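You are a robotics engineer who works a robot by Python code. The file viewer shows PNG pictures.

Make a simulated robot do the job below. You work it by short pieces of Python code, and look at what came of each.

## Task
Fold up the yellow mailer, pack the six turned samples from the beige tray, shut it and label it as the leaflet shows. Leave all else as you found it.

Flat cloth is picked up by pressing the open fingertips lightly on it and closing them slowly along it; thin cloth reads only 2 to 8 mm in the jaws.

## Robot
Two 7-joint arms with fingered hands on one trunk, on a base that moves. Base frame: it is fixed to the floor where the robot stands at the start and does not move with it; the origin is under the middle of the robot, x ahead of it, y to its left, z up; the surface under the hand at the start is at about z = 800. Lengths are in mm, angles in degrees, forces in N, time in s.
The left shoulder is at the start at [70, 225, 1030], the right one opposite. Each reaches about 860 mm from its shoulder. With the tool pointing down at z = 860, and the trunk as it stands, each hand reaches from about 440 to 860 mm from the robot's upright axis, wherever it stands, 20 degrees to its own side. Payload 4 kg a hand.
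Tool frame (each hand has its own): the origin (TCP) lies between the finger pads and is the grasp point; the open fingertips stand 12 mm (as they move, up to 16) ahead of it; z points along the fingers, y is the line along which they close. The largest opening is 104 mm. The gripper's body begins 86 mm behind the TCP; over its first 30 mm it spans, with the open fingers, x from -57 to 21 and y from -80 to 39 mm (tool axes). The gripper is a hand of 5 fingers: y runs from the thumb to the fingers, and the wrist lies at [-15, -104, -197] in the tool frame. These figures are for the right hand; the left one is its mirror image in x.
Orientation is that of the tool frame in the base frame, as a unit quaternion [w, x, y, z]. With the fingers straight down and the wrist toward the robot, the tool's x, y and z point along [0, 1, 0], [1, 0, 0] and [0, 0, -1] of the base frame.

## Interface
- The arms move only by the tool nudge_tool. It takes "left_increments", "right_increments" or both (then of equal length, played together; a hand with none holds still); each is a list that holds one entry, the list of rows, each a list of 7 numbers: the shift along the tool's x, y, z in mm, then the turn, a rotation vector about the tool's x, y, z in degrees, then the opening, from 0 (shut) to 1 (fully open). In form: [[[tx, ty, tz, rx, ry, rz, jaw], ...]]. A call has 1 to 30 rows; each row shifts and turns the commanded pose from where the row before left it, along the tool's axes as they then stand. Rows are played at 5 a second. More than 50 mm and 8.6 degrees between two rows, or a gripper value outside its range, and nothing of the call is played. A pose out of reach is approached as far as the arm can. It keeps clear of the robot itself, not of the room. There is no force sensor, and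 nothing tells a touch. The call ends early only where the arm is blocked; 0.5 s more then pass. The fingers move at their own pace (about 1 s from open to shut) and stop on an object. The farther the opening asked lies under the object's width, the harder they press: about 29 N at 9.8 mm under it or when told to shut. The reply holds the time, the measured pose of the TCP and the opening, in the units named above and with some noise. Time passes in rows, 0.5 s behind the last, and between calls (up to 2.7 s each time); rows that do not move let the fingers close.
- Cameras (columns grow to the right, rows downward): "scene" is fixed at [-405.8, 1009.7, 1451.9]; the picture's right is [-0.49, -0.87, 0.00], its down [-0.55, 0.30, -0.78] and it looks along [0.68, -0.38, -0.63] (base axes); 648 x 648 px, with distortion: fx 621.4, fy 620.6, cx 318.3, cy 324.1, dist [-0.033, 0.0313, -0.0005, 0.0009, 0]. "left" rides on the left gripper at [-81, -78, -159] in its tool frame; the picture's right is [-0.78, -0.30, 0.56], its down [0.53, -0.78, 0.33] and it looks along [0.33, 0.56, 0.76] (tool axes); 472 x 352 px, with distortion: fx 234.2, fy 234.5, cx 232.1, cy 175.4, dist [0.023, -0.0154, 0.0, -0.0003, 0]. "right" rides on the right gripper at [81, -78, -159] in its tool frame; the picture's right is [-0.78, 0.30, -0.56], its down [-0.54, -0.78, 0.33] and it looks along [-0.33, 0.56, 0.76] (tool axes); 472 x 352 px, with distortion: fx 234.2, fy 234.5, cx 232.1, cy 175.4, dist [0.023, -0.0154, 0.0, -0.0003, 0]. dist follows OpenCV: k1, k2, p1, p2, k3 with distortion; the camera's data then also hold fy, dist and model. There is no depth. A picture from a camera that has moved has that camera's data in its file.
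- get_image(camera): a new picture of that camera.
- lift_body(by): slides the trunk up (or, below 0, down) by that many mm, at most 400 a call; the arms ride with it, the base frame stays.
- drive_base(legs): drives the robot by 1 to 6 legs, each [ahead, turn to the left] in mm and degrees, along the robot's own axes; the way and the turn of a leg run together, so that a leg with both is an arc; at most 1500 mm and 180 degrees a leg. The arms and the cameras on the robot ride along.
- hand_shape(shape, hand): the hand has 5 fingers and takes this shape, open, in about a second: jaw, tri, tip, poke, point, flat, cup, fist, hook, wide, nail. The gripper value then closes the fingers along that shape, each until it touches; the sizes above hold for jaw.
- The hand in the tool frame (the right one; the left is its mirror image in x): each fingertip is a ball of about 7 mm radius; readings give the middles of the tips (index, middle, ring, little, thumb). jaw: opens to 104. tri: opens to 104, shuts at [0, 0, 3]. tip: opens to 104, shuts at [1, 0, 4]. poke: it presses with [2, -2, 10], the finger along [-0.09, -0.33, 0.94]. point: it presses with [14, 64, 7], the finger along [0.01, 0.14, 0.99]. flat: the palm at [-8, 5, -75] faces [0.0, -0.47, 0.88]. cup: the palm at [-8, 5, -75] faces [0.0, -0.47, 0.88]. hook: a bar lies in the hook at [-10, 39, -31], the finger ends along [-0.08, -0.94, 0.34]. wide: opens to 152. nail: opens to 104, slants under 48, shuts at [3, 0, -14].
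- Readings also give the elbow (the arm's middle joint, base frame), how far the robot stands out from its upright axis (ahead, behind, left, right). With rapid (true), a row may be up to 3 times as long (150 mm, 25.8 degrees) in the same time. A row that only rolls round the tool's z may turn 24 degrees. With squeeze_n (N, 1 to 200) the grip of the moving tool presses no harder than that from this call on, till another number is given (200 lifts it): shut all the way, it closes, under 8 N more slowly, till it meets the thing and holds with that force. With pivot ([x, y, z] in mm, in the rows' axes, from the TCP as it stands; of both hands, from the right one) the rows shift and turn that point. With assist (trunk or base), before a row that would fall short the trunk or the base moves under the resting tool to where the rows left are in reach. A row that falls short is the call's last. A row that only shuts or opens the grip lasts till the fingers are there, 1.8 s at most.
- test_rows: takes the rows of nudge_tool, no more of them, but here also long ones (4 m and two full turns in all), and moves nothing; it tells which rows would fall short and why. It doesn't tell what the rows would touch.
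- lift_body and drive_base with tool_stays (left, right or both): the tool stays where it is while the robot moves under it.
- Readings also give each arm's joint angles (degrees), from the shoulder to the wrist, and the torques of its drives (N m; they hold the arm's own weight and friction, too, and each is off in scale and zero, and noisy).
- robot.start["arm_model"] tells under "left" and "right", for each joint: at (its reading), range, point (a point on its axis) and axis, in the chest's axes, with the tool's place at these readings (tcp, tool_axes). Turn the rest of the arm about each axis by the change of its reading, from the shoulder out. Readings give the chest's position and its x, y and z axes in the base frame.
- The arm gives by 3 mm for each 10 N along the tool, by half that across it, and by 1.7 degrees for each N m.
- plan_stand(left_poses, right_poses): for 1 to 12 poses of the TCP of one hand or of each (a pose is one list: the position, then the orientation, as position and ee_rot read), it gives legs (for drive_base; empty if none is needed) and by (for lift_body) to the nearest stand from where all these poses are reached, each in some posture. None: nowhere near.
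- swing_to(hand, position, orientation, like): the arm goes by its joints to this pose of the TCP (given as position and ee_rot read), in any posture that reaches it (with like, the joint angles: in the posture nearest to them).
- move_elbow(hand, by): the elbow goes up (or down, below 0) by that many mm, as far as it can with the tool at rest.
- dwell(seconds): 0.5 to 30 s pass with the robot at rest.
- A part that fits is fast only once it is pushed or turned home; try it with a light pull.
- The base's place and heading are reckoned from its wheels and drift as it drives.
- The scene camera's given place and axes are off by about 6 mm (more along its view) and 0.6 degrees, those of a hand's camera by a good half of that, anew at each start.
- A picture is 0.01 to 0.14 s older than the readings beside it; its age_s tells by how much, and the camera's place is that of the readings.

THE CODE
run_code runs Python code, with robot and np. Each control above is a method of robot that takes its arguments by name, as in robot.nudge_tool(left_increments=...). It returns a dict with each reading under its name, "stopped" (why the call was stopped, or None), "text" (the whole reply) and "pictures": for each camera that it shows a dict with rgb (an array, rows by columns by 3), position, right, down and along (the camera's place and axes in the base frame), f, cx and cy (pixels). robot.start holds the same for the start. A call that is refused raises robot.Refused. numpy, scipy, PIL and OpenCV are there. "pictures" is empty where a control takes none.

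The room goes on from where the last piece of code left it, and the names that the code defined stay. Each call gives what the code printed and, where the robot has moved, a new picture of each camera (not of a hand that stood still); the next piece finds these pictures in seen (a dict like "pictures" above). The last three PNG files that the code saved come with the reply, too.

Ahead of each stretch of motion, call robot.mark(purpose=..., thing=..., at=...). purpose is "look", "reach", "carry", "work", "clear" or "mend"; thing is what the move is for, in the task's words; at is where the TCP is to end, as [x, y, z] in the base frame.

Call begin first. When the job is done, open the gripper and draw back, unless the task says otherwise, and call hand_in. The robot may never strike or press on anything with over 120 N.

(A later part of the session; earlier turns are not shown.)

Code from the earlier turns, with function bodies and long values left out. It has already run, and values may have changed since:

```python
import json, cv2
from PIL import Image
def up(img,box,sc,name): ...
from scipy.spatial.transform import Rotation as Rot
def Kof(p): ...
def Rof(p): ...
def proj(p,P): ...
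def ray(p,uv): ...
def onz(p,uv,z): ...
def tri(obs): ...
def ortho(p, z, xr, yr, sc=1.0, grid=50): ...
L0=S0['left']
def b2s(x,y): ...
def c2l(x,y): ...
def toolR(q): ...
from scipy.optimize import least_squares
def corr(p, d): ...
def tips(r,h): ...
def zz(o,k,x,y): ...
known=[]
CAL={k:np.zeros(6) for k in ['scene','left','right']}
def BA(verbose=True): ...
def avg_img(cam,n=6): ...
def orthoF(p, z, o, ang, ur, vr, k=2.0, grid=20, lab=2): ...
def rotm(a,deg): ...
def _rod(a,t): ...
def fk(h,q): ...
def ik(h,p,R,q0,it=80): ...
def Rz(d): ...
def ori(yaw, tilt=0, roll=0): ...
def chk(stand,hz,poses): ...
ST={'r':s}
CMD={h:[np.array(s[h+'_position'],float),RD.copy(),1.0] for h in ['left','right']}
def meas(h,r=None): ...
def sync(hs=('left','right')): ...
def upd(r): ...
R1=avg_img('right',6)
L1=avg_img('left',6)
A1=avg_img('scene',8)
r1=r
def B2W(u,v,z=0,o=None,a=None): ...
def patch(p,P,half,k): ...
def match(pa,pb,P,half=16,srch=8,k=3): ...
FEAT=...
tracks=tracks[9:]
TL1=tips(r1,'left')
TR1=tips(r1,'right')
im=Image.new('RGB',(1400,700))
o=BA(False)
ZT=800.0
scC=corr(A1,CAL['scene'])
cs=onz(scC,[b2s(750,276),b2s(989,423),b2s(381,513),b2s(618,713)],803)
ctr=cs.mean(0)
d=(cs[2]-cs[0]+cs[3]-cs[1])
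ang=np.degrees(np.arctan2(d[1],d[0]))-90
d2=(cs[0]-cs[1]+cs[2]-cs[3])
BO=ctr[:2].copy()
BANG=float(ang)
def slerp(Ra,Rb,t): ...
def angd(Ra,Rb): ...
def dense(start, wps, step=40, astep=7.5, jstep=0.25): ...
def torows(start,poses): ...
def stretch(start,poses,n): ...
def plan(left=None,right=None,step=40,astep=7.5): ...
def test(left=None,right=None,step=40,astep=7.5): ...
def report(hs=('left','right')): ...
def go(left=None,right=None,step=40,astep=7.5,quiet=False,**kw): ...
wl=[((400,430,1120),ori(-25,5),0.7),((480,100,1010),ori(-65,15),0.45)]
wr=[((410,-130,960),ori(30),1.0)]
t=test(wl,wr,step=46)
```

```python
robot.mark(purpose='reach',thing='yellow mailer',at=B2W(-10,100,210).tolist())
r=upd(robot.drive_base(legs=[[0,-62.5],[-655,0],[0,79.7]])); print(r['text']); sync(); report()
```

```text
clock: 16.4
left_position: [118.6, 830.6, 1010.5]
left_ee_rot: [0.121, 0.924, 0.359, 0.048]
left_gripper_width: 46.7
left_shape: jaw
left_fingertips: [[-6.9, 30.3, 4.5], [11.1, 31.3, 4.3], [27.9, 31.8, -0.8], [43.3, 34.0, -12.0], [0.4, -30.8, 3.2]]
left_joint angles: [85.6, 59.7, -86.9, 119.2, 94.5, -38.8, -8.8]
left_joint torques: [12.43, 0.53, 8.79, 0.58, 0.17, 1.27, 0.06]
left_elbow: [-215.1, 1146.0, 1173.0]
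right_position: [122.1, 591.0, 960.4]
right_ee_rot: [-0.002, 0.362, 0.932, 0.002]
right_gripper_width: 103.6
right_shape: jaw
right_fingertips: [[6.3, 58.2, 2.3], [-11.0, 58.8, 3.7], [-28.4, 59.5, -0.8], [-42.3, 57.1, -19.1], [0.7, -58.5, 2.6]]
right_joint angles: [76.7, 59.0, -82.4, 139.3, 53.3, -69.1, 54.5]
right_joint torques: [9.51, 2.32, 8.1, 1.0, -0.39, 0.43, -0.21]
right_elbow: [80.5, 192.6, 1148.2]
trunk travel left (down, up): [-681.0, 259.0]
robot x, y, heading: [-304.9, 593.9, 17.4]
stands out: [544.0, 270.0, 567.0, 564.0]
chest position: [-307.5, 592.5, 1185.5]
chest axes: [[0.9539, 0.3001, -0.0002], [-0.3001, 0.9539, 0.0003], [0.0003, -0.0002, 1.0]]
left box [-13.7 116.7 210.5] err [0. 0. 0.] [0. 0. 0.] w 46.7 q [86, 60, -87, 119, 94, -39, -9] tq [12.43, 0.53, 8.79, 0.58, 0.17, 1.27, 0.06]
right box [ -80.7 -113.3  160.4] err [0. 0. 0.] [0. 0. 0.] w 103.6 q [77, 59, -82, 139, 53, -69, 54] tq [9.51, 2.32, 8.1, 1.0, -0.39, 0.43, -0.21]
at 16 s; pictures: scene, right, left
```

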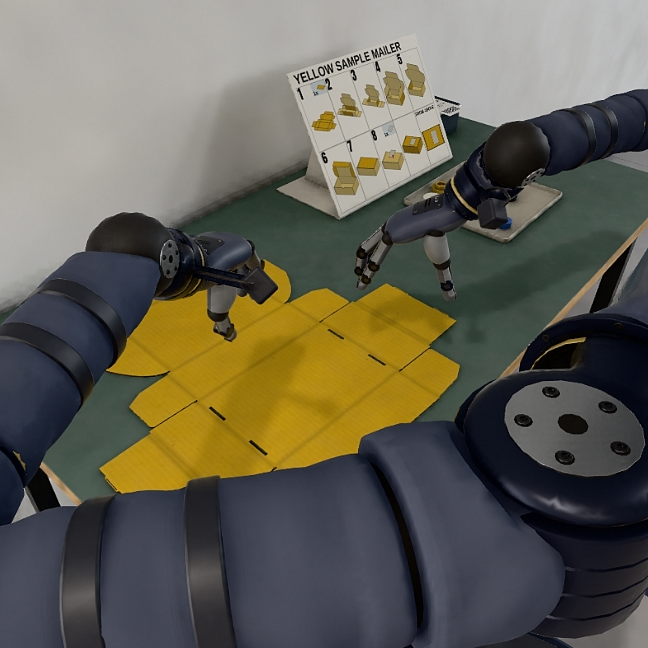

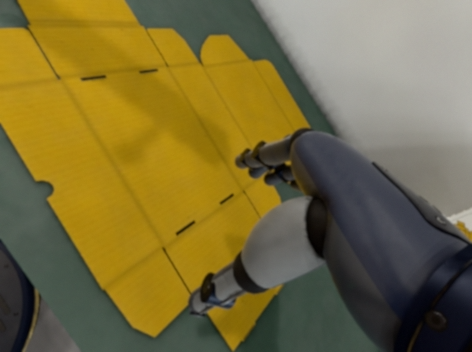

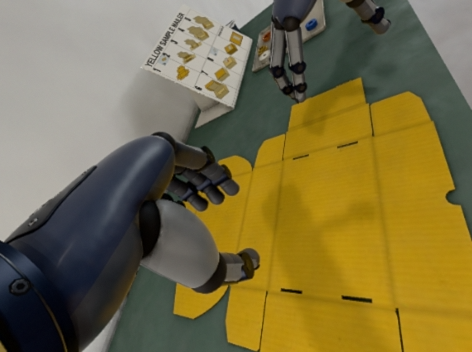

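```python
A3=avg_img('scene',6); L3=avg_img('left',6); R3=avg_img('right',6); r3=ST['r']
L3['ep']=1;R3['ep']=1
EP={0:np.zeros(3),1:np.zeros(3)}; EC={0:np.zeros(2),1:np.array([-305.,594.])}
def ep_pt(P,e,ep):
    c=np.r_[EC[ep],0]; return (np.asarray(P,float)-c)@Rz(e[2]).T+c+[e[0],e[1],0] if abs(e[2])>0 else np.asarray(P,float)+[e[0],e[1],0]
def ep_cam(p,e,ep):
    if ep==0: return p
    q=dict(p); q['position']=ep_pt(p['position'],e,ep); R=Rz(e[2])
    for k in ['right','down','along']: q[k]=R@p[k]
    return q
def TC(c,p): return ep_cam(corr(p,CAL[c]),EP[p.get('ep',0)],p.get('ep',0))   # camera in the true (start) frame
scC=TC('scene',A1)
new=[]
for c,p in (('left',L3),('right',R3)):
    for f in FEAT:
        P=B2W(*f,3); m=match(scC,TC(c,p),P,srch=22,k=2)
        if m and m[1]>0.93: print(c[0],f,m[0][:2].round(1),round(m[1],2),end='; '); new.append((c,p,f,m))
```

```text
l (44, 121) [-4.   9.5] 0.96; l (-43, 121) [-3. 10.] 0.98; l (44, -121) [-4.5 10. ] 0.97; l (-43, -121) [-3.  10.5] 0.97; l (83, 125) [-3.5  9.5] 0.97; l (83, -125) [-3.5 10.5] 0.94; l (-82, -125) [-3.  10.5] 0.97; l (288, -186) [-7.   7.5] 0.93; l (288, 185) [-3.5  9.5] 0.99; l (160, -122) [-4.  10.5] 0.98; l (76, -288) [-3.  11.5] 0.98; l (-75, -288) [-3.5 11. ] 0.99; l (142, -201) [-3.5 10.5] 0.99; l (82, -203) [-3.5 11. ] 0.99; l (-82, -203) [-3.  10.5] 0.99; l (-140, -201) [-3.  10.5] 1.0; r (44, -121) [-1.  7.] 0.98; r (-43, -121) [-2.5  7.5] 0.99; r (-82, 125) [-2.5  8. ] 0.94; r (-82, -125) [-3.5  7.5] 0.97; r (-150, 0) [-4.  9.] 1.0; r (288, 185) [ 5.  11.5] 0.96; r (160, 120) [1. 9.] 0.95; r (315, 115) [ 5. 10.] 0.97; r (142, 201) [1.  9.5] 0.98; r (82, 203) [-0.5  8.5] 0.98; r (383, 105) [ 9. 11.] 0.96;
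at 16 s; pictures: none, as the robot has not moved
```

```python
for f in FEAT:
    P=B2W(*f,3); t=[('scene',A1,proj(scC,P)[0])]
    for c,p,f2,m in new:
        if f2==f and m[1]>0.955: t.append((c,p,proj(TC(c,p),P+m[0])[0]))
    if len(t)>1: tracks.append((t,True))
TL3=tips(r3,'left');TR3=tips(r3,'right')
def BA2(verbose=True):
    X0=[tri([(TC(c,p),uv) for c,p,uv in t[0]])[0] for t in tracks]
    ne=len(EP)-1; n0=19+3*ne
    x0=np.r_[CAL['scene'],CAL['left'],CAL['right'],803,np.ravel([EP[i+1] for i in range(ne)])+1e-3,np.ravel(X0)]
    def res(x):
        D=dict(scene=x[:6],left=x[6:12],right=x[12:18]); r=[]
        E={0:np.zeros(3),**{i+1:x[19+3*i:22+3*i] for i in range(ne)}}
        r+=list(x[:6]/np.array([5,5,9,.6,.6,.6])); r+=list(x[6:12]/np.array([3,3,4,.35,.35,.35])); r+=list(x[12:18]/np.array([3,3,4,.35,.35,.35]))
        cache={}
        def cp(c,p):
            if id(p) not in cache: cache[id(p)]=ep_cam(corr(p,D[c]),E[p.get('ep',0)],p.get('ep',0))
            return cache[id(p)]
        for k in known:
            c,p,P,uv,sg=k[:5]; e=k[5] if len(k)>5 else 0
            r+=list((proj(cp(c,p),ep_pt(P,E[e],e))[0]-uv)/sg)
        for i,t in enumerate(tracks):
            X=x[n0+3*i:n0+3+3*i]
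            for c,p,uv in t[0]: r+=list((proj(cp(c,p),X)[0]-uv)/0.5)
            if t[1]: r.append((X[2]-x[18])/0.7)
        return np.array(r)
    o=least_squares(res,x0,loss='soft_l1',max_nfev=25); x=o.x
    CAL['scene']=x[:6];CAL['left']=x[6:12];CAL['right']=x[12:18]
    for i in range(ne): EP[i+1]=x[19+3*i:22+3*i]
    cov=np.linalg.inv(o.jac.T@o.jac)
    print({k:v.round(2) for k,v in CAL.items()},EP,'z',x[18],'+-',cov[18,18]**.5,'cost',o.cost,len(o.fun))
    return o
# the right hand as the left camera sees it, and both hands in the scene camera
o=BA2()
def inv_ep_cam(p,ep):
    e=EP[ep]; c=np.r_[EC[ep],0]; R=Rz(-e[2]) ; q=dict(p)
    q['position']=R@(p['position']-c-[e[0],e[1],0])+c
    for k in ['right','down','along']: q[k]=R@p[k]
    return q
CUR={'ep':1}
def C(c,p): return inv_ep_cam(corr(p,CAL[c]),CUR['ep']) if c=='scene' else corr(p,CAL[c])   # camera in the present odometry frame
def crop(p,box,k,pts=None,lines=None):
    x0,y0,x1,y1=box
    a=np.array(Image.fromarray(p['rgb'][y0:y1,x0:x1]).resize((int((x1-x0)*k),int((y1-y0)*k)),Image.LANCZOS))
    f=lambda q: tuple(np.clip(((q-[x0,y0]+.5)*k-.5),-3e4,3e4).round().astype(int).tolist())
    if pts is not None:
        for q in proj(p,pts): cv2.circle(a,f(q),2,(255,0,0),-1)
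    for ln in lines or []:
        ln=np.array(ln); ln=np.concatenate([np.linspace(ln[i],ln[i+1],8) for i in range(len(ln)-1)]); Q=proj(p,ln)
        for i in range(len(Q)-1):
            if Q[i:i+2].min()>-5e3: cv2.line(a,f(Q[i]),f(Q[i+1]),(0,255,255),1,cv2.LINE_AA)
    return a
def side(ims,name):
    H=max(i.shape[0] for i in ims); Image.fromarray(np.hstack([np.pad(i,((0,H-i.shape[0]),(0,4),(0,0))) for i in ims])).save(name)
side([crop(C('scene',A3),(200,230,470,350),4,np.r_[TL3,TR3])],'a.png')
side([crop(C('left',L3),(160,0,410,290),3,np.r_[TL3,TR3])],'b.png')
cs=onz(C('scene',A1),[b2s(750,276),b2s(989,423),b2s(381,513),b2s(618,713)],o.x[18])
ctr=cs.mean(0); d=(cs[2]-cs[0]+cs[3]-cs[1]); ang=np.degrees(np.arctan2(d[1],d[0]))-90
d2=(cs[0]-cs[1]+cs[2]-cs[3]); print(ctr,ang,np.degrees(np.arctan2(d2[1],d2[0])),np.linalg.norm(d)/2,np.linalg.norm(d2)/2)
```

```text
{'scene': array([ -5.5 ,   3.3 , -10.85,  -0.83,   0.09,  -0.89]), 'left': array([-0.28, -1.09,  3.19, -0.  , -0.07, -0.13]), 'right': array([-0.99, -1.88,  5.8 , -0.47,  0.15, -0.22])} {0: array([0., 0., 0.]), 1: array([ 3.38994908, -9.30844524,  0.08999411])} z 800.5152242253132 +- 0.8927076596329816 cost 80.28777948189558 306
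[164.34645447 731.26754027 800.51522423] 17.00009452892354 17.23663011617998 255.28580136398344 167.56308898722418
at 16 s; pictures: a.png, b.png
```

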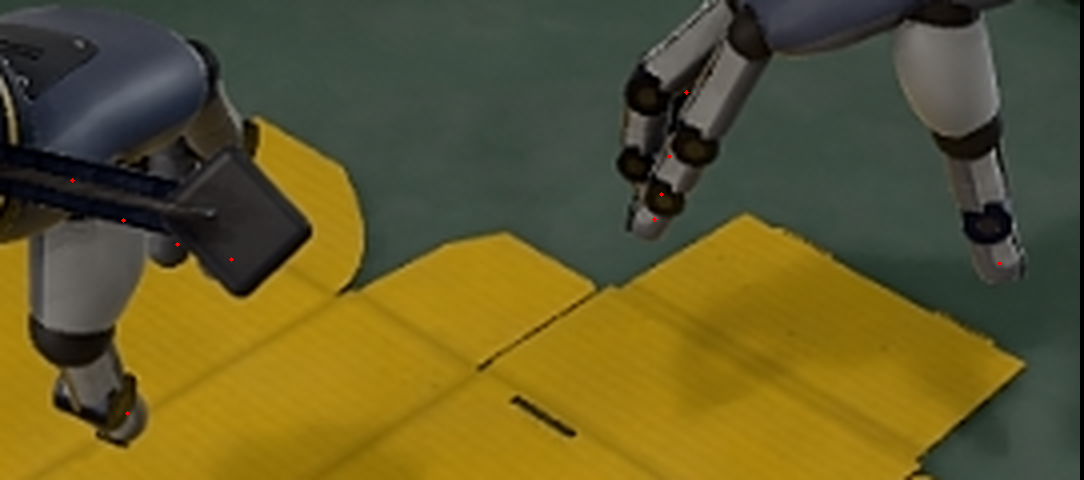

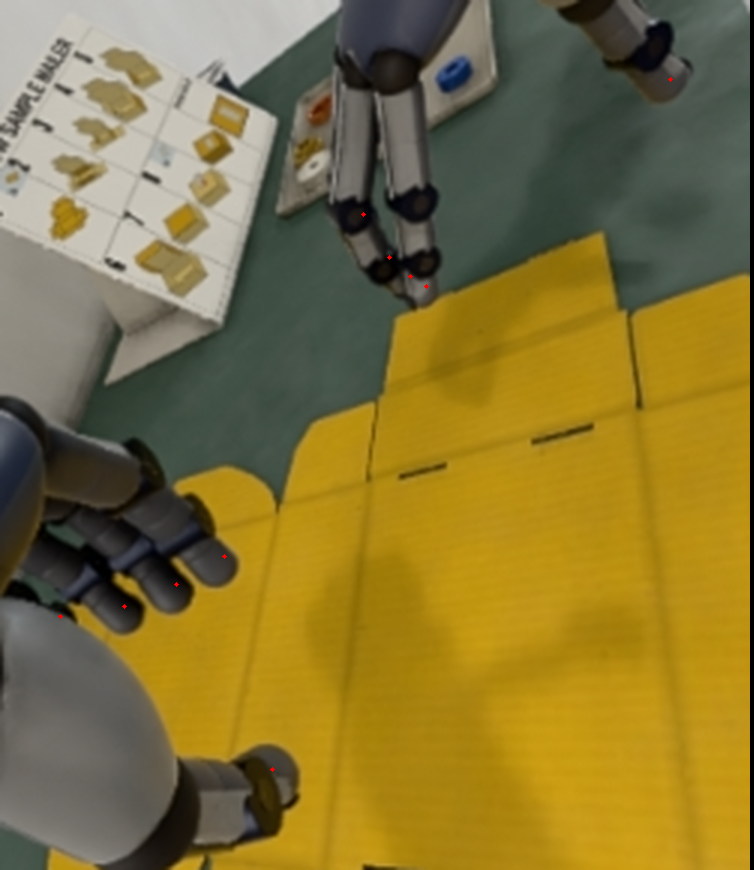

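```python
BO=np.array([164.3,731.3]); BANG=17.1; ZT=800.0
def W(u,v,z): return B2W(u,v,z)
def O(yaw,tilt=0,roll=0): return ori(yaw+BANG,tilt,roll)
def toB(P): return (np.asarray(P,float)-[BO[0],BO[1],ZT])@Rz(BANG)
def tipsB(h): return toB(tips(ST['r'],h))
def go(left=None,right=None,step=40,astep=7.5,quiet=False,**kw):
    D,n=plan(left,right,step,astep)
    nc=int(np.ceil(n/30)); m=int(np.ceil(n/nc))
    for i in range(0,n,m):
        args={h+'_increments':[torows(CMD[h],v[i:i+m])] for h,v in D.items()}
        r=upd(robot.nudge_tool(**args,**kw))
        for h,v in D.items(): CMD[h]=list(v[i:i+m][-1])
        extra=[l for l in r['text'].split('\n') if not l.startswith(('clock','left_','right_','trunk travel','robot x','stands out','chest ','left joints allow','right joints allow'))]
        if extra: print('TEXT',extra)
        if r.get('stopped'): break
    if not quiet: report(D.keys())
    return r
wl=[(W(10,75,60),O(-90),0.6),(W(10,75,20),None,None,2)]
wr=[(W(-145,-45,70),O(30),0.38),(W(-150,-45,30),None,None,2)]
t=test(wl,wr)
if 'fall short' not in t['text']:
    robot.mark(purpose='reach',thing='front wall of the yellow mailer',at=W(-150,-45,30).tolist())
    r=upd(robot.hand_shape(shape='nail',hand='right')); print(r['right_fingertips'])
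    r=go(wl,wr); print(r['right_fingertips'],r['left_fingertips'])
    L4=avg_img('left',4);R4=avg_img('right',4);A4=avg_img('scene',4); r4=r
    side([crop(C('right',R4),(120,130,330,352),4,tips(r,'right')),crop(C('left',L4),(300,0,472,220),4,tips(r,'right'))],'a.png')
```

```text
6 rows: every row is in reach
left fingertips at the last pose, as now bent (base frame): [[155.0, 777.0, 816.0], [172.0, 781.0, 816.0], [187.0, 784.0, 820.0], [203.0, 788.0, 832.0], [143.0, 837.0, 817.0]]
right fingertips at the last pose, as now bent (base frame): [[69.0, 692.0, 827.0], [82.0, 681.0, 826.0], [95.0, 670.0, 830.0], [104.0, 658.0, 849.0], [-6.0, 602.0, 828.0]]
[[-0.2, 57.7, 2.3], [-8.8, -2.5, -41.6], [-24.9, -7.5, -51.0], [-36.2, -9.3, -56.3], [0.7, -58.5, 2.6]]
left box [11.6 74.3 19.7] err [ 1.6 -0.7 -0.3] [-0.  -0.1  0. ] w 61.6 q [72, 37, -93, 90, 102, -48, -48] tq [15.67, 1.6, 8.73, 2.01, 0.57, 0.71, 0.04]
right box [-150.5  -43.9   29.1] err [-0.5  1.1 -0.9] [-0.2 -0.3 -0. ] w 39.7 q [57, 41, -97, 138, 17, -78, 73] tq [10.05, 1.51, 7.12, 4.43, -0.41, 0.07, -0.25]
[[1.9, 26.8, -13.7], [-9.1, -3.7, -46.6], [-25.5, -7.1, -54.6], [-35.3, -8.3, -59.9], [0.9, -28.4, -14.4]] [[-5.8, 37.8, 4.3], [10.6, 38.0, 4.5], [27.0, 38.3, -0.8], [42.8, 40.3, -12.4], [-0.6, -39.2, 2.4]]
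at 20 s; pictures: scene, right, left, a.png
```

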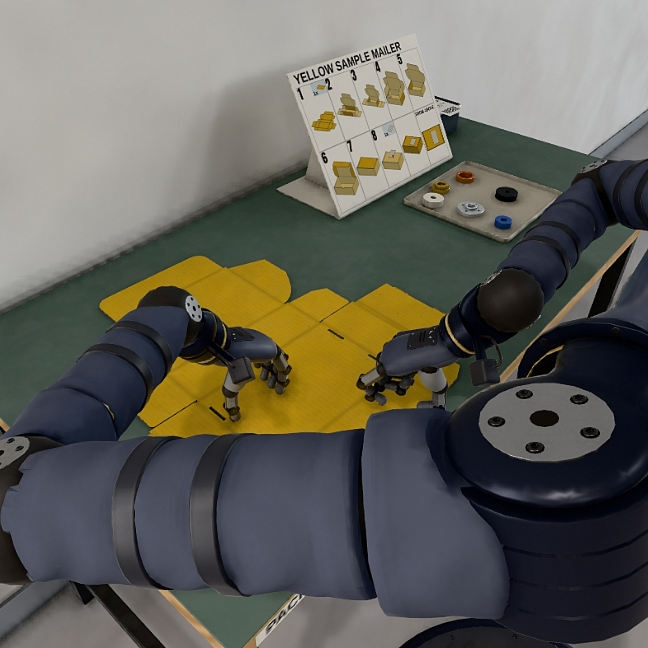

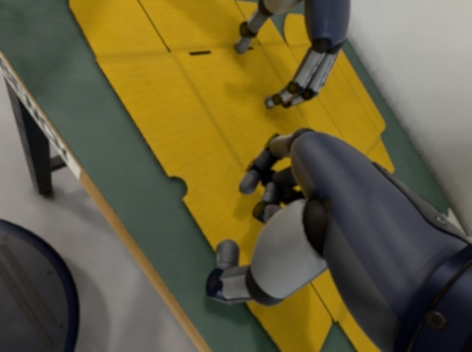

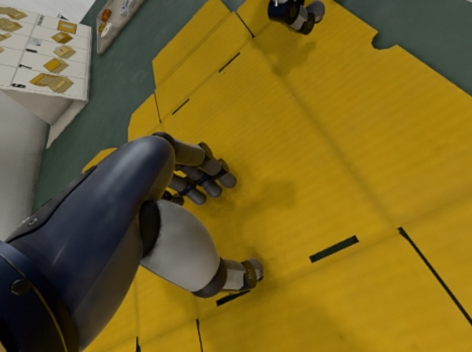

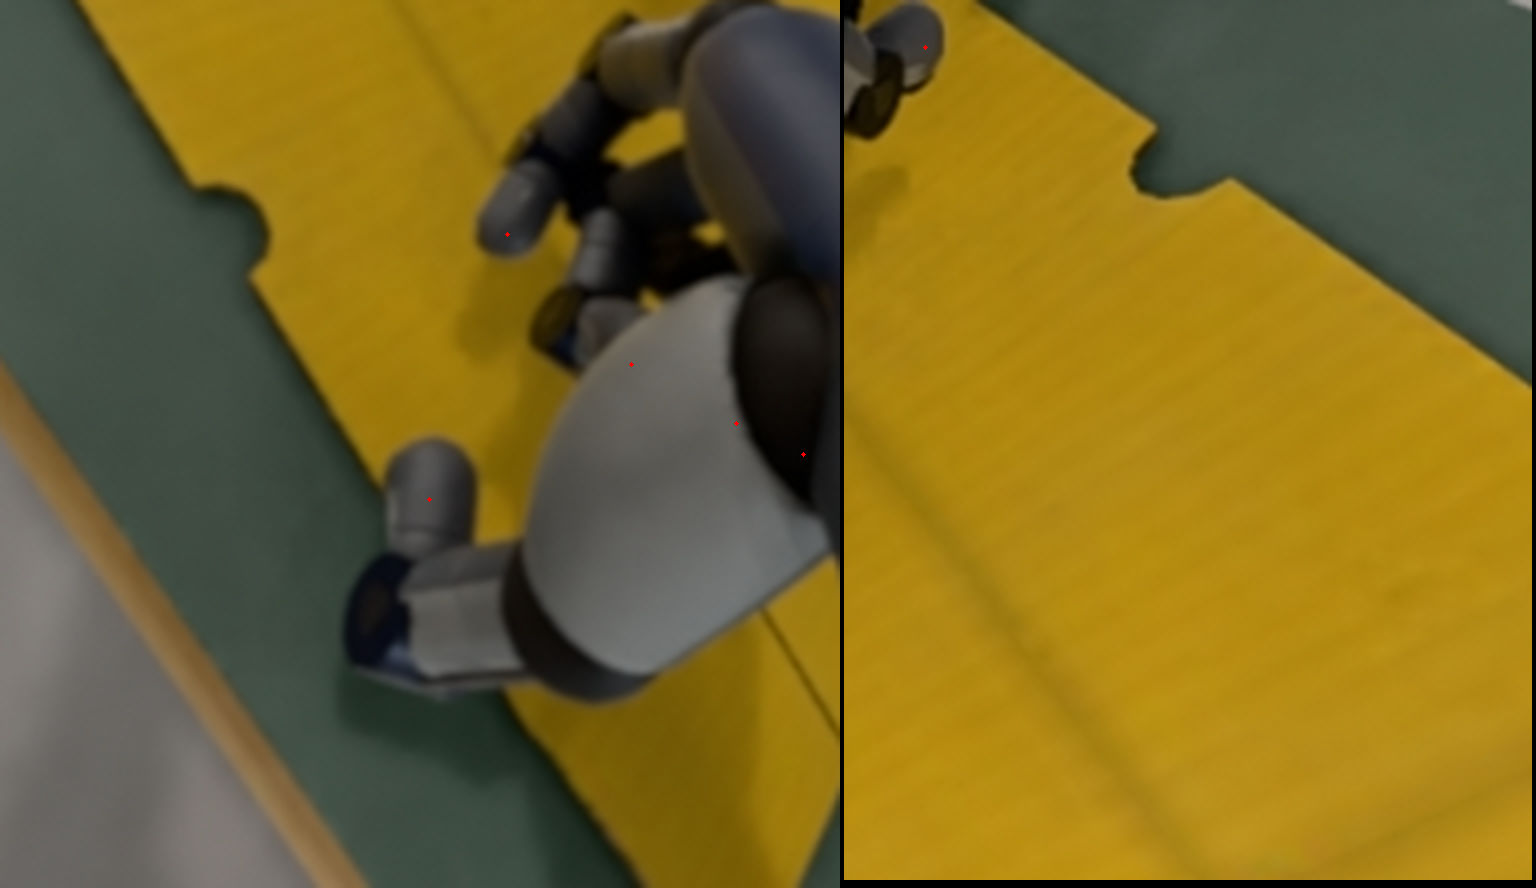

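```python
def jac(h,r=None):
    r=r or ST['r']; q=r[h+'_joint angles']; p,R,P,A=fk(h,q); Rc=np.array(r['chest axes']).T
    return np.r_[Rc@np.cross(A,p-P).T/1000,Rc@A.T]
def force(h,r0,r=None):
    r=r or ST['r']; J=jac(h,r)[:3]; d=np.array(r[h+'_joint torques'])-np.array(r0[h+'_joint torques'])
    w=np.array([1,1,1.5,1.5,3,3,3.]); F=np.linalg.lstsq(J.T*w[:,None],d*w,rcond=None)[0]
    return (F@Rz(BANG)).round(1)   # force the hand exerts, box axes
def at(h,tip,P,R):
    # TCP for a tool-frame point to be at P
    return np.asarray(P,float)-R@np.asarray(tip,float)
def toolpt(h,p,uv,x=0.9,r=None):
    pp,R=meas(h,r); d=R.T@ray(p,uv)[0]; c=R.T@(p['position']-pp); return c+d*(x-c[0])/d[0]
pc=C('right',R4)
for nm,uv in [('thumb hub',(395,615)),('thumb ball',(432,483)),('idx hub',(556,155)),('idx ball',(508,226))]: print(nm,toolpt('right',pc,zz((120,130),4,*uv)).round(1))
TH=np.array([0.9,-28.4,-14.4])
Rr=O(25,6)
wl=[(W(10,75,9.5),None,None,3)]
wr=[(at('right',TH,W(-173,-55,15),Rr),Rr,None,3)]
t=test(wl,wr)
if 'fall short' not in t['text']:
    robot.mark(purpose='reach',thing='front wall of the yellow mailer',at=wr[0][0].tolist())
    r=go(wl,wr); print(force('left',r4),force('right',r4)); print(tipsB('left').round(1),tipsB('right').round(1)); r5=r
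```

```text
thumb hub [  0.9 -47.3 -15.4]
thumb ball [  0.9 -25.5 -13.8]
idx hub [  0.9  45.2 -21.3]
idx ball [  0.9  30.5 -11.2]
3 rows: every row is in reach
left fingertips at the last pose, as now bent (base frame): [[158.0, 769.0, 805.0], [174.0, 774.0, 805.0], [189.0, 779.0, 809.0], [205.0, 782.0, 821.0], [141.0, 844.0, 806.0]]
right fingertips at the last pose, as now bent (base frame): [[55.0, 667.0, 820.0], [37.0, 636.0, 850.0], [45.0, 621.0, 858.0], [51.0, 612.0, 863.0], [15.0, 629.0, 815.0]]
left box [11.1 74.6 15.9] err [ 1.1 -0.4  6.4] [-0.2 -0.3  0. ] w 61.8 q [71, 36, -93, 89, 102, -47, -49] tq [11.22, 1.5, 4.99, 0.83, 0.04, -0.03, -0.1]
right box [-145.7  -41.5    3.8] err [-0.1  1.8  0.2] [ 0.1 -0.2  0.1] w 39.7 q [50, 40, -100, 135, 1, -78, 79] tq [8.57, 2.04, 6.33, 5.1, -0.62, 0.0, -0.21]
[-0.5 -0.3 -9.9] [-1.8 -1.1  1. ]
[[  5.4  36.8  11.7]
 [ 22.4  36.9  12.7]
 [ 38.2  36.3  17. ]
 [ 53.9  34.4  28.7]
 [ 11.3 114.6  12.8]] [[-123.8  -29.1   20.3]
 [-149.8  -53.4   49.7]
 [-146.7  -70.1   57.3]
 [-144.2  -79.7   62.4]
 [-173.1  -53.3   15. ]]
at 21 s; pictures: scene, right, left
```

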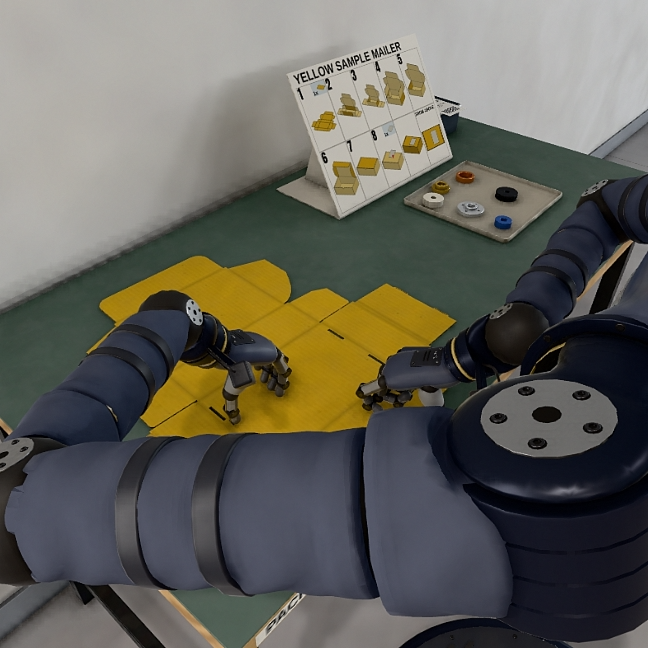

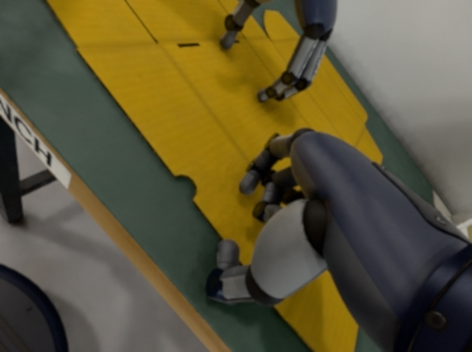

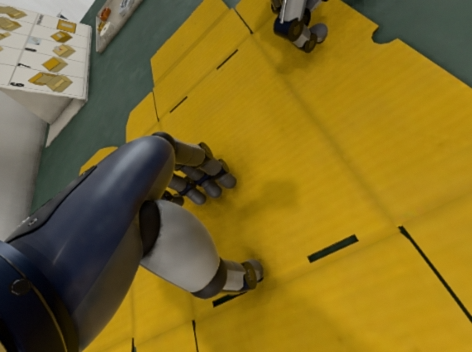

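```python
robot.mark(purpose='work',thing='front wall of the yellow mailer',at=at('right',TH,W(-157,-50,7),Rr).tolist())
r=go(right=[(at('right',TH,W(-171,-54,7),Rr),Rr,None,2)]); print(force('right',r5),tipsB('right')[[0,4]].round(1),r['right_fingertips'][4])
r=go(right=[(at('right',TH,W(-158,-50,7),Rr),Rr,None,4)]); print(force('right',r5),tipsB('right')[[0,4]].round(1),r['right_fingertips'][4])
def snap(n=3):
    global IM
    IM={c:C(c,avg_img(c,n)) for c in ['scene','left','right']}
    return IM
def BL(pts): return [W(*p) for p in pts]
snap()
fl=[BL([(-158.5,125,4),(-158.5,-125,4),(-81,-125,4),(-81,125,4)])]
side([crop(IM['right'],(150,150,300,330),4,tips(r,'right'),fl),crop(IM['left'],(260,0,440,120),4,tips(r,'right'),fl)],'a.png')
```

```text
right box [-144.1  -41.8   -4.6] err [-0.4  0.5 -0.2] [ 0.1 -0.2  0.1] w 39.7 q [50, 40, -100, 134, 0, -76, 80] tq [8.87, 2.03, 6.38, 4.96, -0.4, 0.06, -0.22]
[ 0.   0.2 -0.5] [[-122.1  -29.4   11.9]
 [-171.4  -53.6    6.6]] [0.9, -28.4, -14.4]
right box [-132.7  -38.4   -3.1] err [-2.  -0.1  1.3] [0.  0.  0.1] w 40.0 q [51, 40, -99, 132, 2, -75, 79] tq [10.81, 2.38, 8.03, 3.25, -1.36, 0.13, -0.19]
[ 6.1  2.4 -2.2] [[-110.6  -26.    13.3]
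 [-161.1  -49.2    8.8]] [2.3, -28.9, -15.0]
at 24 s; pictures: scene, right, a.png
```

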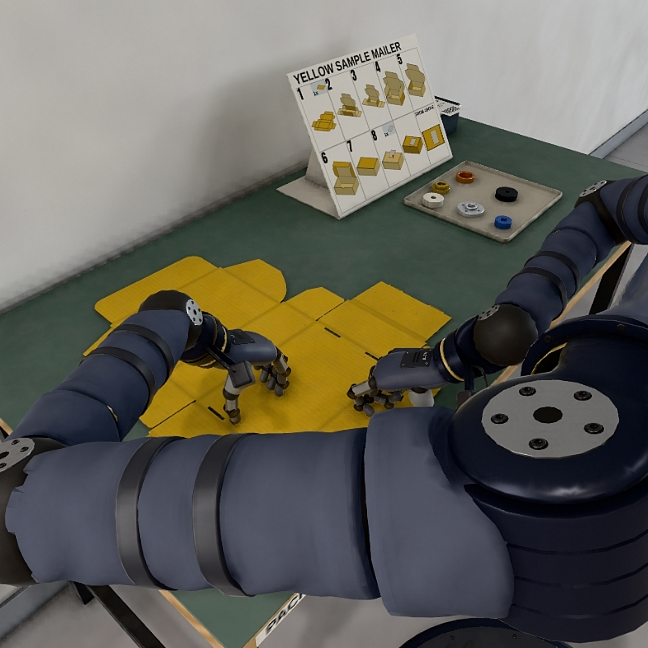

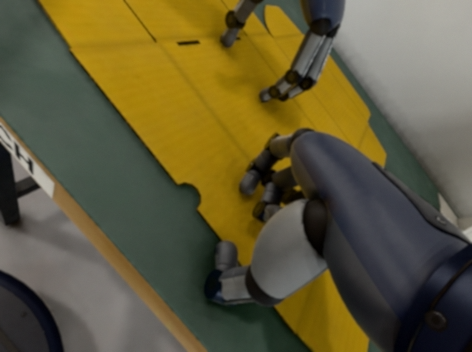

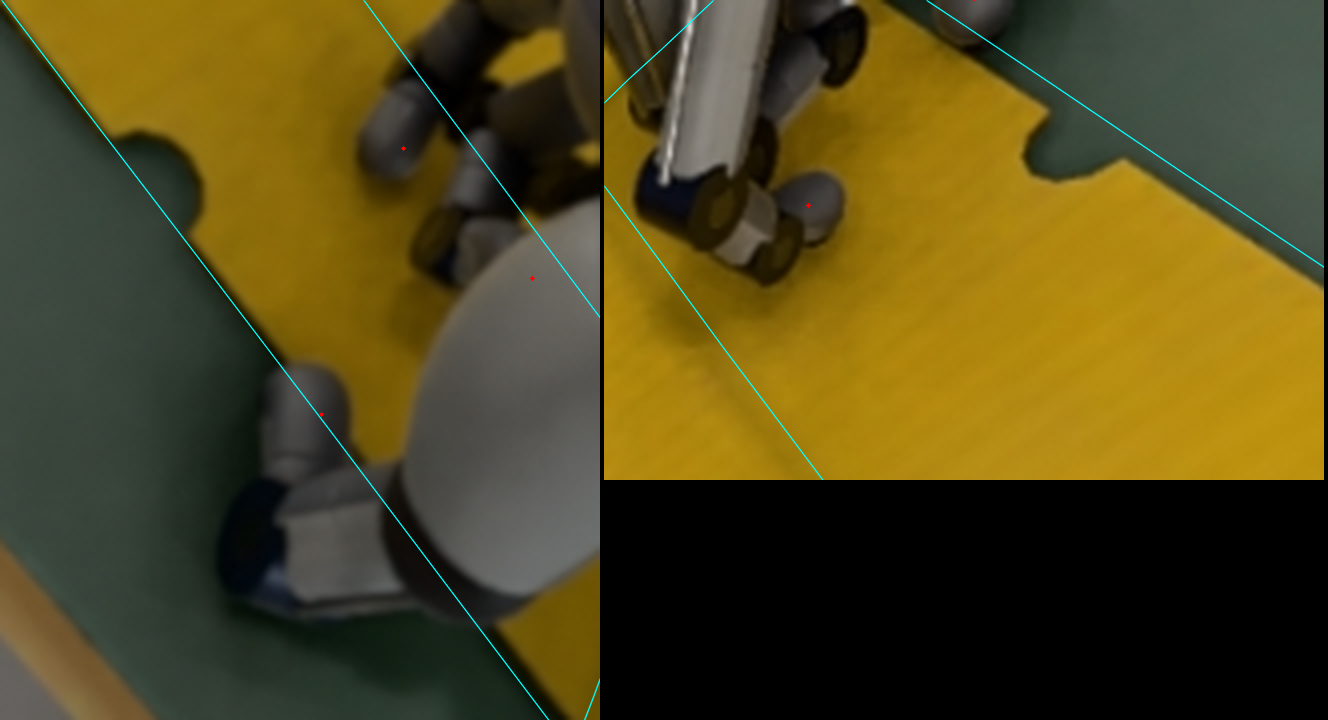

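```python
def arcF(th,u0=-76,rad=77.5,off=(-4.5,5.5),v=-50):
    t=np.radians(th); return W(u0-rad*np.cos(t)+off[0],v,1.5+rad*np.sin(t)+off[1])
wp=[(at('right',TH,arcF(th),Rr),Rr,None) for th in (3,6,10,15,20)]
robot.mark(purpose='work',thing='front wall of the yellow mailer',at=wp[-1][0].tolist())
r=go(right=wp); print(force('right',r5),tipsB('right')[[0,4]].round(1),r['right_fingertips'][4])
snap()
side([crop(IM['right'],(150,150,300,330),4,tips(r,'right'),fl),crop(IM['left'],(260,0,440,120),4,tips(r,'right'),fl)],'a.png')
```

```text
right box [-126.2  -37.7   22.8] err [-0.2  0.6  0.6] [ 0.  -0.2 -0.1] w 40.0 q [54, 40, -98, 135, 7, -77, 78] tq [9.46, 1.28, 7.02, 4.73, -0.54, 0.03, -0.21]
[ 1.2  0.9 -0.2] [[-104.1  -25.3   39.3]
 [-151.9  -48.3   34.6]] [1.2, -26.4, -14.7]
at 25 s; pictures: scene, right, left, a.png
```

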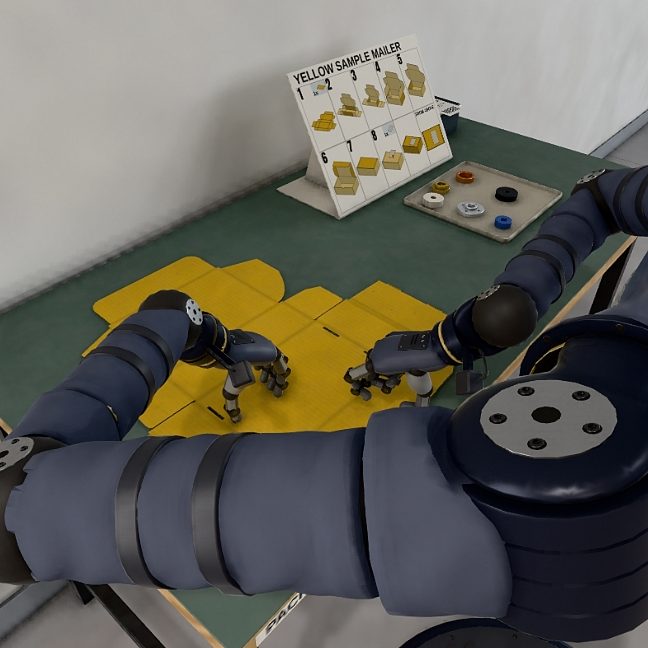

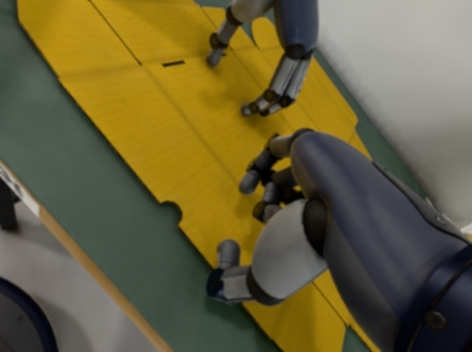

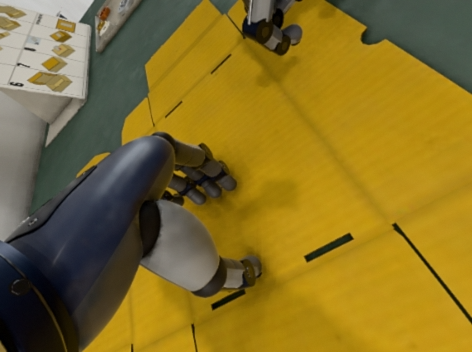

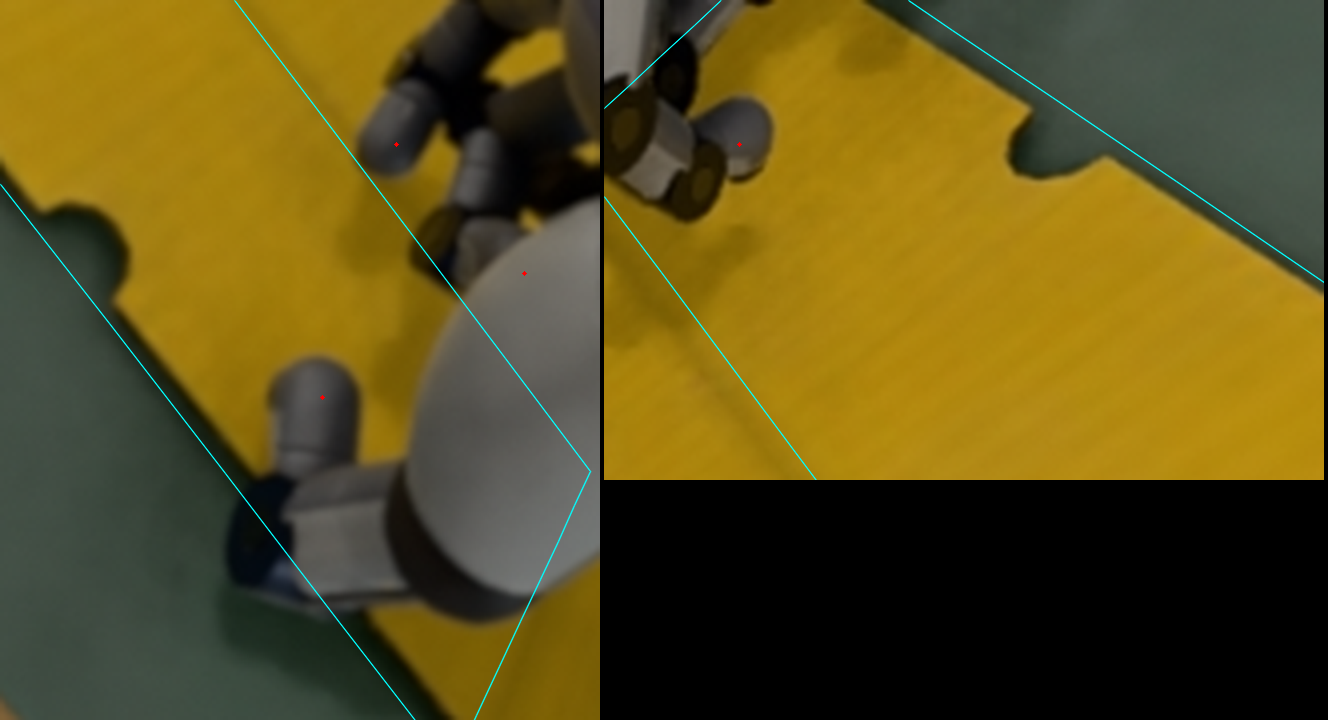

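```python
REF=(C('scene',A1),BO.copy(),BANG)   # flat blank as first seen
def patchB(p,o,a,f,z,half,k):
    g=np.arange(-half,half+1e-6,1/k); U,V=np.meshgrid(g+f[0],g+f[1]); c,s_=np.cos(np.radians(a)),np.sin(np.radians(a))
    uv=proj(p,np.c_[o[0]+(c*U-s_*V).ravel(),o[1]+(s_*U+c*V).ravel(),np.full(U.size,z)]).astype(np.float32)
    H,W_=p['rgb'].shape[:2]
    if uv.min()<0 or uv[:,0].max()>W_-1 or uv[:,1].max()>H-1: return None
    im=cv2.remap(p['rgb'],uv[:,0].reshape(U.shape),uv[:,1].reshape(U.shape),cv2.INTER_CUBIC)
    return cv2.GaussianBlur(im[:,:,0].astype(np.float32),(0,0),k*1.0)
def locate(cams,feats=None,srch=20,thr=0.95,z=801.5,verbose=False):
    A=[];B=[]
    for c in cams:
        for f in feats or FEAT:
            a=patchB(REF[0],REF[1],REF[2],f,800.5,16,2); b=patchB(IM[c],BO,BANG,f,z,16+srch,2)
            if a is None or b is None: continue
            m=cv2.matchTemplate(b,a,cv2.TM_CCOEFF_NORMED); _,mx,_,loc=cv2.minMaxLoc(m)
            if mx>thr:
                d=np.array(loc)/2-srch; A.append(f);B.append(np.array(f)+d)
                if verbose: print(c,f,d,round(mx,2))
    A=np.array(A,float);B=np.array(B)
    if len(A)<2: print('too few'); return None
    fn=lambda x:((A@Rz(x[2])[:2,:2].T+x[:2])-B).ravel()
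    o=least_squares(fn,[0,0,0.1],loss='cauchy'); print(cams,'du,dv,dang',o.x.round(2),'n',len(A),'med res',np.median(abs(o.fun)).round(2)); return o.x
def setbox(x):
    global BO,BANG
    BO=BO+(Rz(BANG)@[x[0],x[1],0])[:2]; BANG=BANG+x[2]; print('box now',BO.round(1),round(BANG,2))
for c in ['scene','left','right']: locate([c],srch=28)
# panel model: name: (parent, hinge point, hinge axis, polygon)
def mir(P): return [(u,-v) for u,v in P]
PAN={'base':(None,None,None,[(-81,-127.5),(81,-127.5),(81,127.5),(-81,127.5)]),
'front':('base',(-81,0),(0,1),[(-81,-125),(-81,125),(-159,125),(-159,11),(-149,0),(-159,-11),(-159,-125)]),
'back':('base',(81,0),(0,-1),[(81,-125),(81,125),(160,125),(160,-125)]),
'lid':('back',(160,0),(0,-1),[(160,-117),(160,117),(320,117),(320,-117)]),
'tuck':('lid',(320,0),(0,-1),[(320,-112),(320,112),(375,112),(392,95),(392,-95),(375,-112)])}
for sg,n in ((1,'L'),(-1,'R')):
    f=(lambda P:P) if sg>0 else mir
    PAN['fe'+n]=('front',(0,125*sg),(sg,0),f([(-84,125),(-84,202),(-141,202),(-153,178),(-157,125)]))
    PAN['be'+n]=('back',(0,125*sg),(sg,0),f([(85,125),(85,202),(142,202),(154,178),(158,125)]))
    PAN['out'+n]=('base',(0,127.5*sg),(sg,0),f([(-82.5,127.5),(82.5,127.5),(82.5,206.5),(-82.5,206.5)]))
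    PAN['sp'+n]=('out'+n,(0,206.5*sg),(sg,0),f([(-79,206.5),(79,206.5),(79,213.5),(-79,213.5)]))
    PAN['in'+n]=('sp'+n,(0,213.5*sg),(sg,0),f([(-79,213.5),(79,213.5),(76,289),(-76,289)]))
    PAN['du'+n]=('lid',(0,117*sg),(sg,0),f([(162,117),(312,117),(289,186),(229,186),(196,167),(176,150),(165,131)]))
ANG={k:0. for k in PAN}
ZM=0.5
def panT(n,A):
    par,hp,ax,_=PAN[n]
    if par is None: return np.eye(3),np.array([0,0,ZM])
    R,t=panT(par,A); Ri=_rod(np.array([ax[0],ax[1],0.]),np.radians(A[n])); h=np.array([hp[0],hp[1],0.])
    return R@Ri,R@(h-Ri@h)+t
def PB(n,u,v,w=0,A=None):
    R,t=panT(n,{**ANG,**(A or {})}); return R@np.array([u,v,w],float)+t
def PW(n,u,v,w=0,A=None): return W(*PB(n,u,v,w,A))
def wire(names=None,A=None): return [[PW(n,u,v,0,A) for u,v in PAN[n][3]+PAN[n][3][:1]] for n in (names or PAN)]
print(PB('front',-159,0,0,{'front':90}),PB('back',160,0,0,{'back':90}),PB('outL',0,206,0,{'outL':90}),PB('outR',0,-206,0,{'outR':90}))
x=locate(['scene','left','right'],srch=28); setbox(x)
side([crop(IM['right'],(0,0,400,352),2,None,wire()),crop(IM['left'],(100,0,472,352),2,None,wire())],'a.png')
```

```text
['scene'] du,dv,dang [5.37 1.   1.63] n 10 med res 0.3
['left'] du,dv,dang [ 4.82 -3.95  1.85] n 6 med res 0.22
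['right'] du,dv,dang [ 4.64 -0.24  1.58] n 5 med res 0.42
[-81.    0.   78.5] [81.   0.  79.5] [  0.  127.5  79. ] [   0.  -127.5   79. ]
['scene', 'left', 'right'] du,dv,dang [4.99 0.19 1.77] n 21 med res 0.42
box now [169.  732.9] 18.87
at 25 s; pictures: a.png
```

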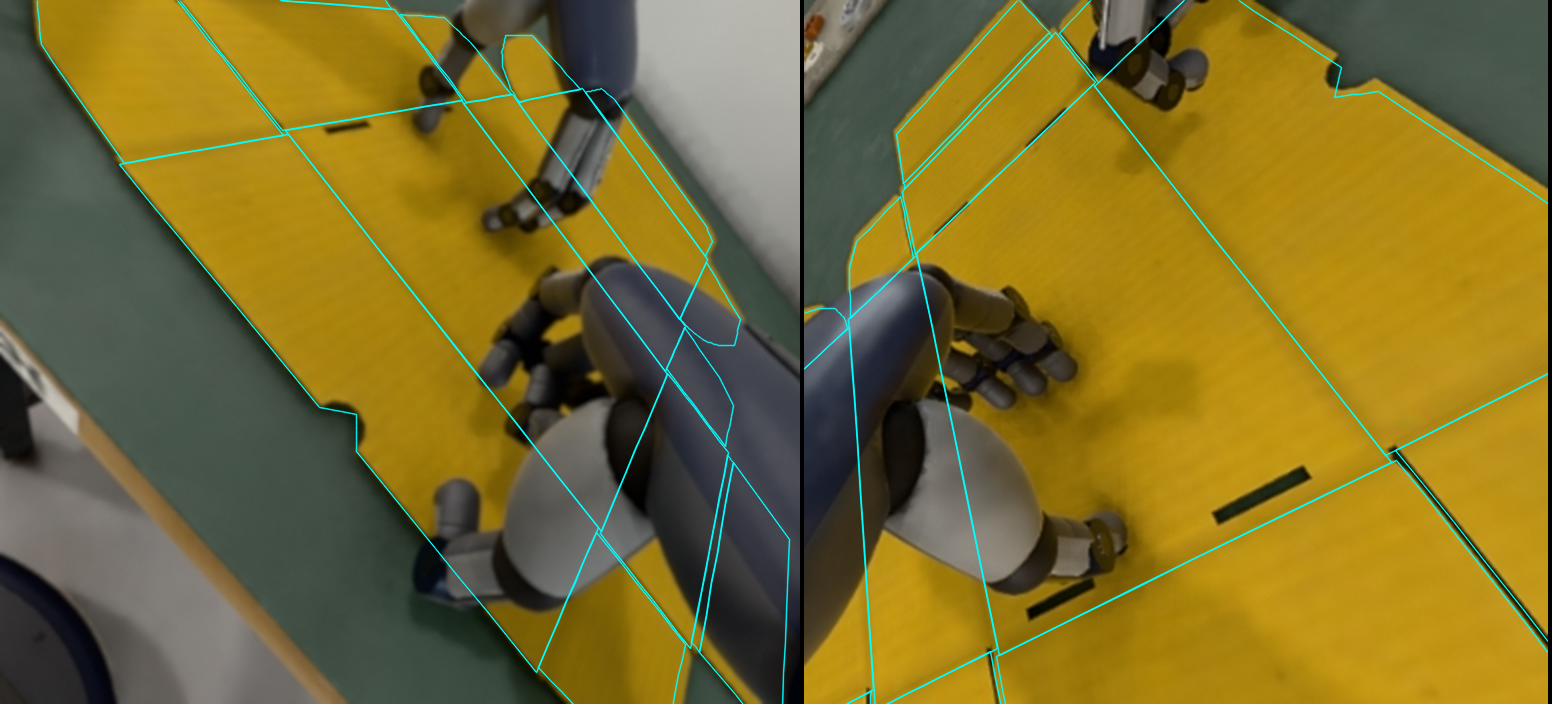

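```python
snap(6)
def panel_ortho(p,n,A,ur,vr,k=4,w=1.5):
    us=np.arange(ur[1],ur[0],-1/k); vs=np.arange(vr[1],vr[0],-1/k); U,V=np.meshgrid(us,vs,indexing='ij')
    R,t=panT(n,{**ANG,**A}); P=np.c_[U.ravel(),V.ravel(),np.full(U.size,w)]@R.T+t
    P=P@Rz(BANG).T+[BO[0],BO[1],ZT]
    uv=proj(p,P).astype(np.float32)
    return cv2.remap(p['rgb'],uv[:,0].reshape(U.shape),uv[:,1].reshape(U.shape),cv2.INTER_CUBIC)
ims=[]
for p in (C('left',L4),IM['left'],C('right',R4),IM['right']):
    keep=(BO.copy(),BANG)
    if p is not IM['left'] and p is not IM['right']: BO,BANG=REF[1].copy(),REF[2]
    a=panel_ortho(p,'front',{},(-180,-60),(-40,140),3).copy()
    for u in(-159,-81): cv2.line(a,(0,int((-60-u)*3)),(540,int((-60-u)*3)),(0,255,255),1)
    for v in(125,0): cv2.line(a,(int((140-v)*3),0),(int((140-v)*3),360),(0,255,255),1)
    ims.append(a); BO,BANG=keep
Image.fromarray(np.vstack([np.hstack(ims[:2]),np.hstack(ims[2:])])).save('a.png')
```

```text
at 25 s; pictures: a.png
```

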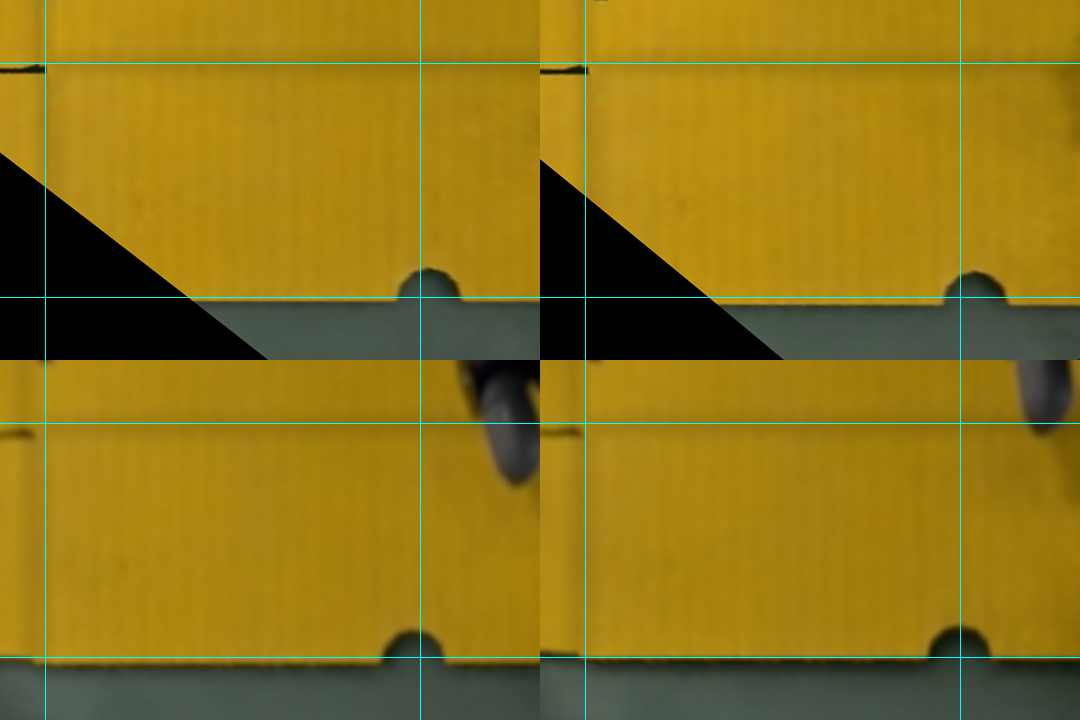

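```python
r6=ST['r']; TH=np.array([1.0,-27.4,-14.5])
Rr=O(20,3)
robot.mark(purpose='mend',thing='front wall of the yellow mailer',at=at('right',TH,W(-163,-40,2),Rr).tolist())
r=go(left=[(CMD['left'][0]+[0,0,-4],None,None)],right=[(at('right',TH,W(-174,-43,20),Rr),Rr,None,2),(at('right',TH,W(-174,-43,1.5),Rr),Rr,None,3)])
print(force('left',r4),force('right',r5),tipsB('right')[[0,4]].round(1),r['right_fingertips'][4])
r7=r
r=go(right=[(at('right',TH,W(-162,-40,1.5),Rr),Rr,None,4)]); print(force('right',r5),tipsB('right')[[0,4]].round(1),r['right_fingertips'][4])
snap()
side([crop(IM['right'],(150,150,300,330),4,tips(r,'right'),wire(['front'])),crop(IM['left'],(260,0,440,120),4,tips(r,'right'),wire(['front']))],'a.png')
```

```text
left box [ 9.2 74.3 14.2] err [ 1.9 -0.4  8.7] [-0.2 -0.4  0.1] w 58.5 q [71, 36, -93, 89, 102, -47, -49] tq [9.22, 1.76, 1.52, 0.66, -0.54, -0.6, -0.07]
right box [-148.  -33.   -6.] err [-0.8  1.4  5.5] [ 0.2 -0.7  0.1] w 40.6 q [50, 38, -98, 132, 4, -80, 81] tq [6.29, 2.56, 3.44, 2.11, 0.66, -0.18, -0.35]
[ -1.4   0.3 -16.4] [  0.9   1.2 -11.7] [[-125.6  -22.9   10.6]
 [-175.3  -41.7    8.1]] [1.1, -27.7, -15.9]
right box [-137.7  -27.9   -5.4] err [-2.5  3.4  6.1] [ 0.2 -0.3  0.2] w 39.9 q [51, 37, -97, 131, 6, -79, 80] tq [7.68, 3.38, 4.66, 0.34, -0.24, -0.13, -0.24]
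[  6.7   2.8 -14.1] [[-115.   -18.    10. ]
 [-164.9  -36.     8.1]] [1.8, -27.4, -15.1]
at 28 s; pictures: scene, right, a.png
```

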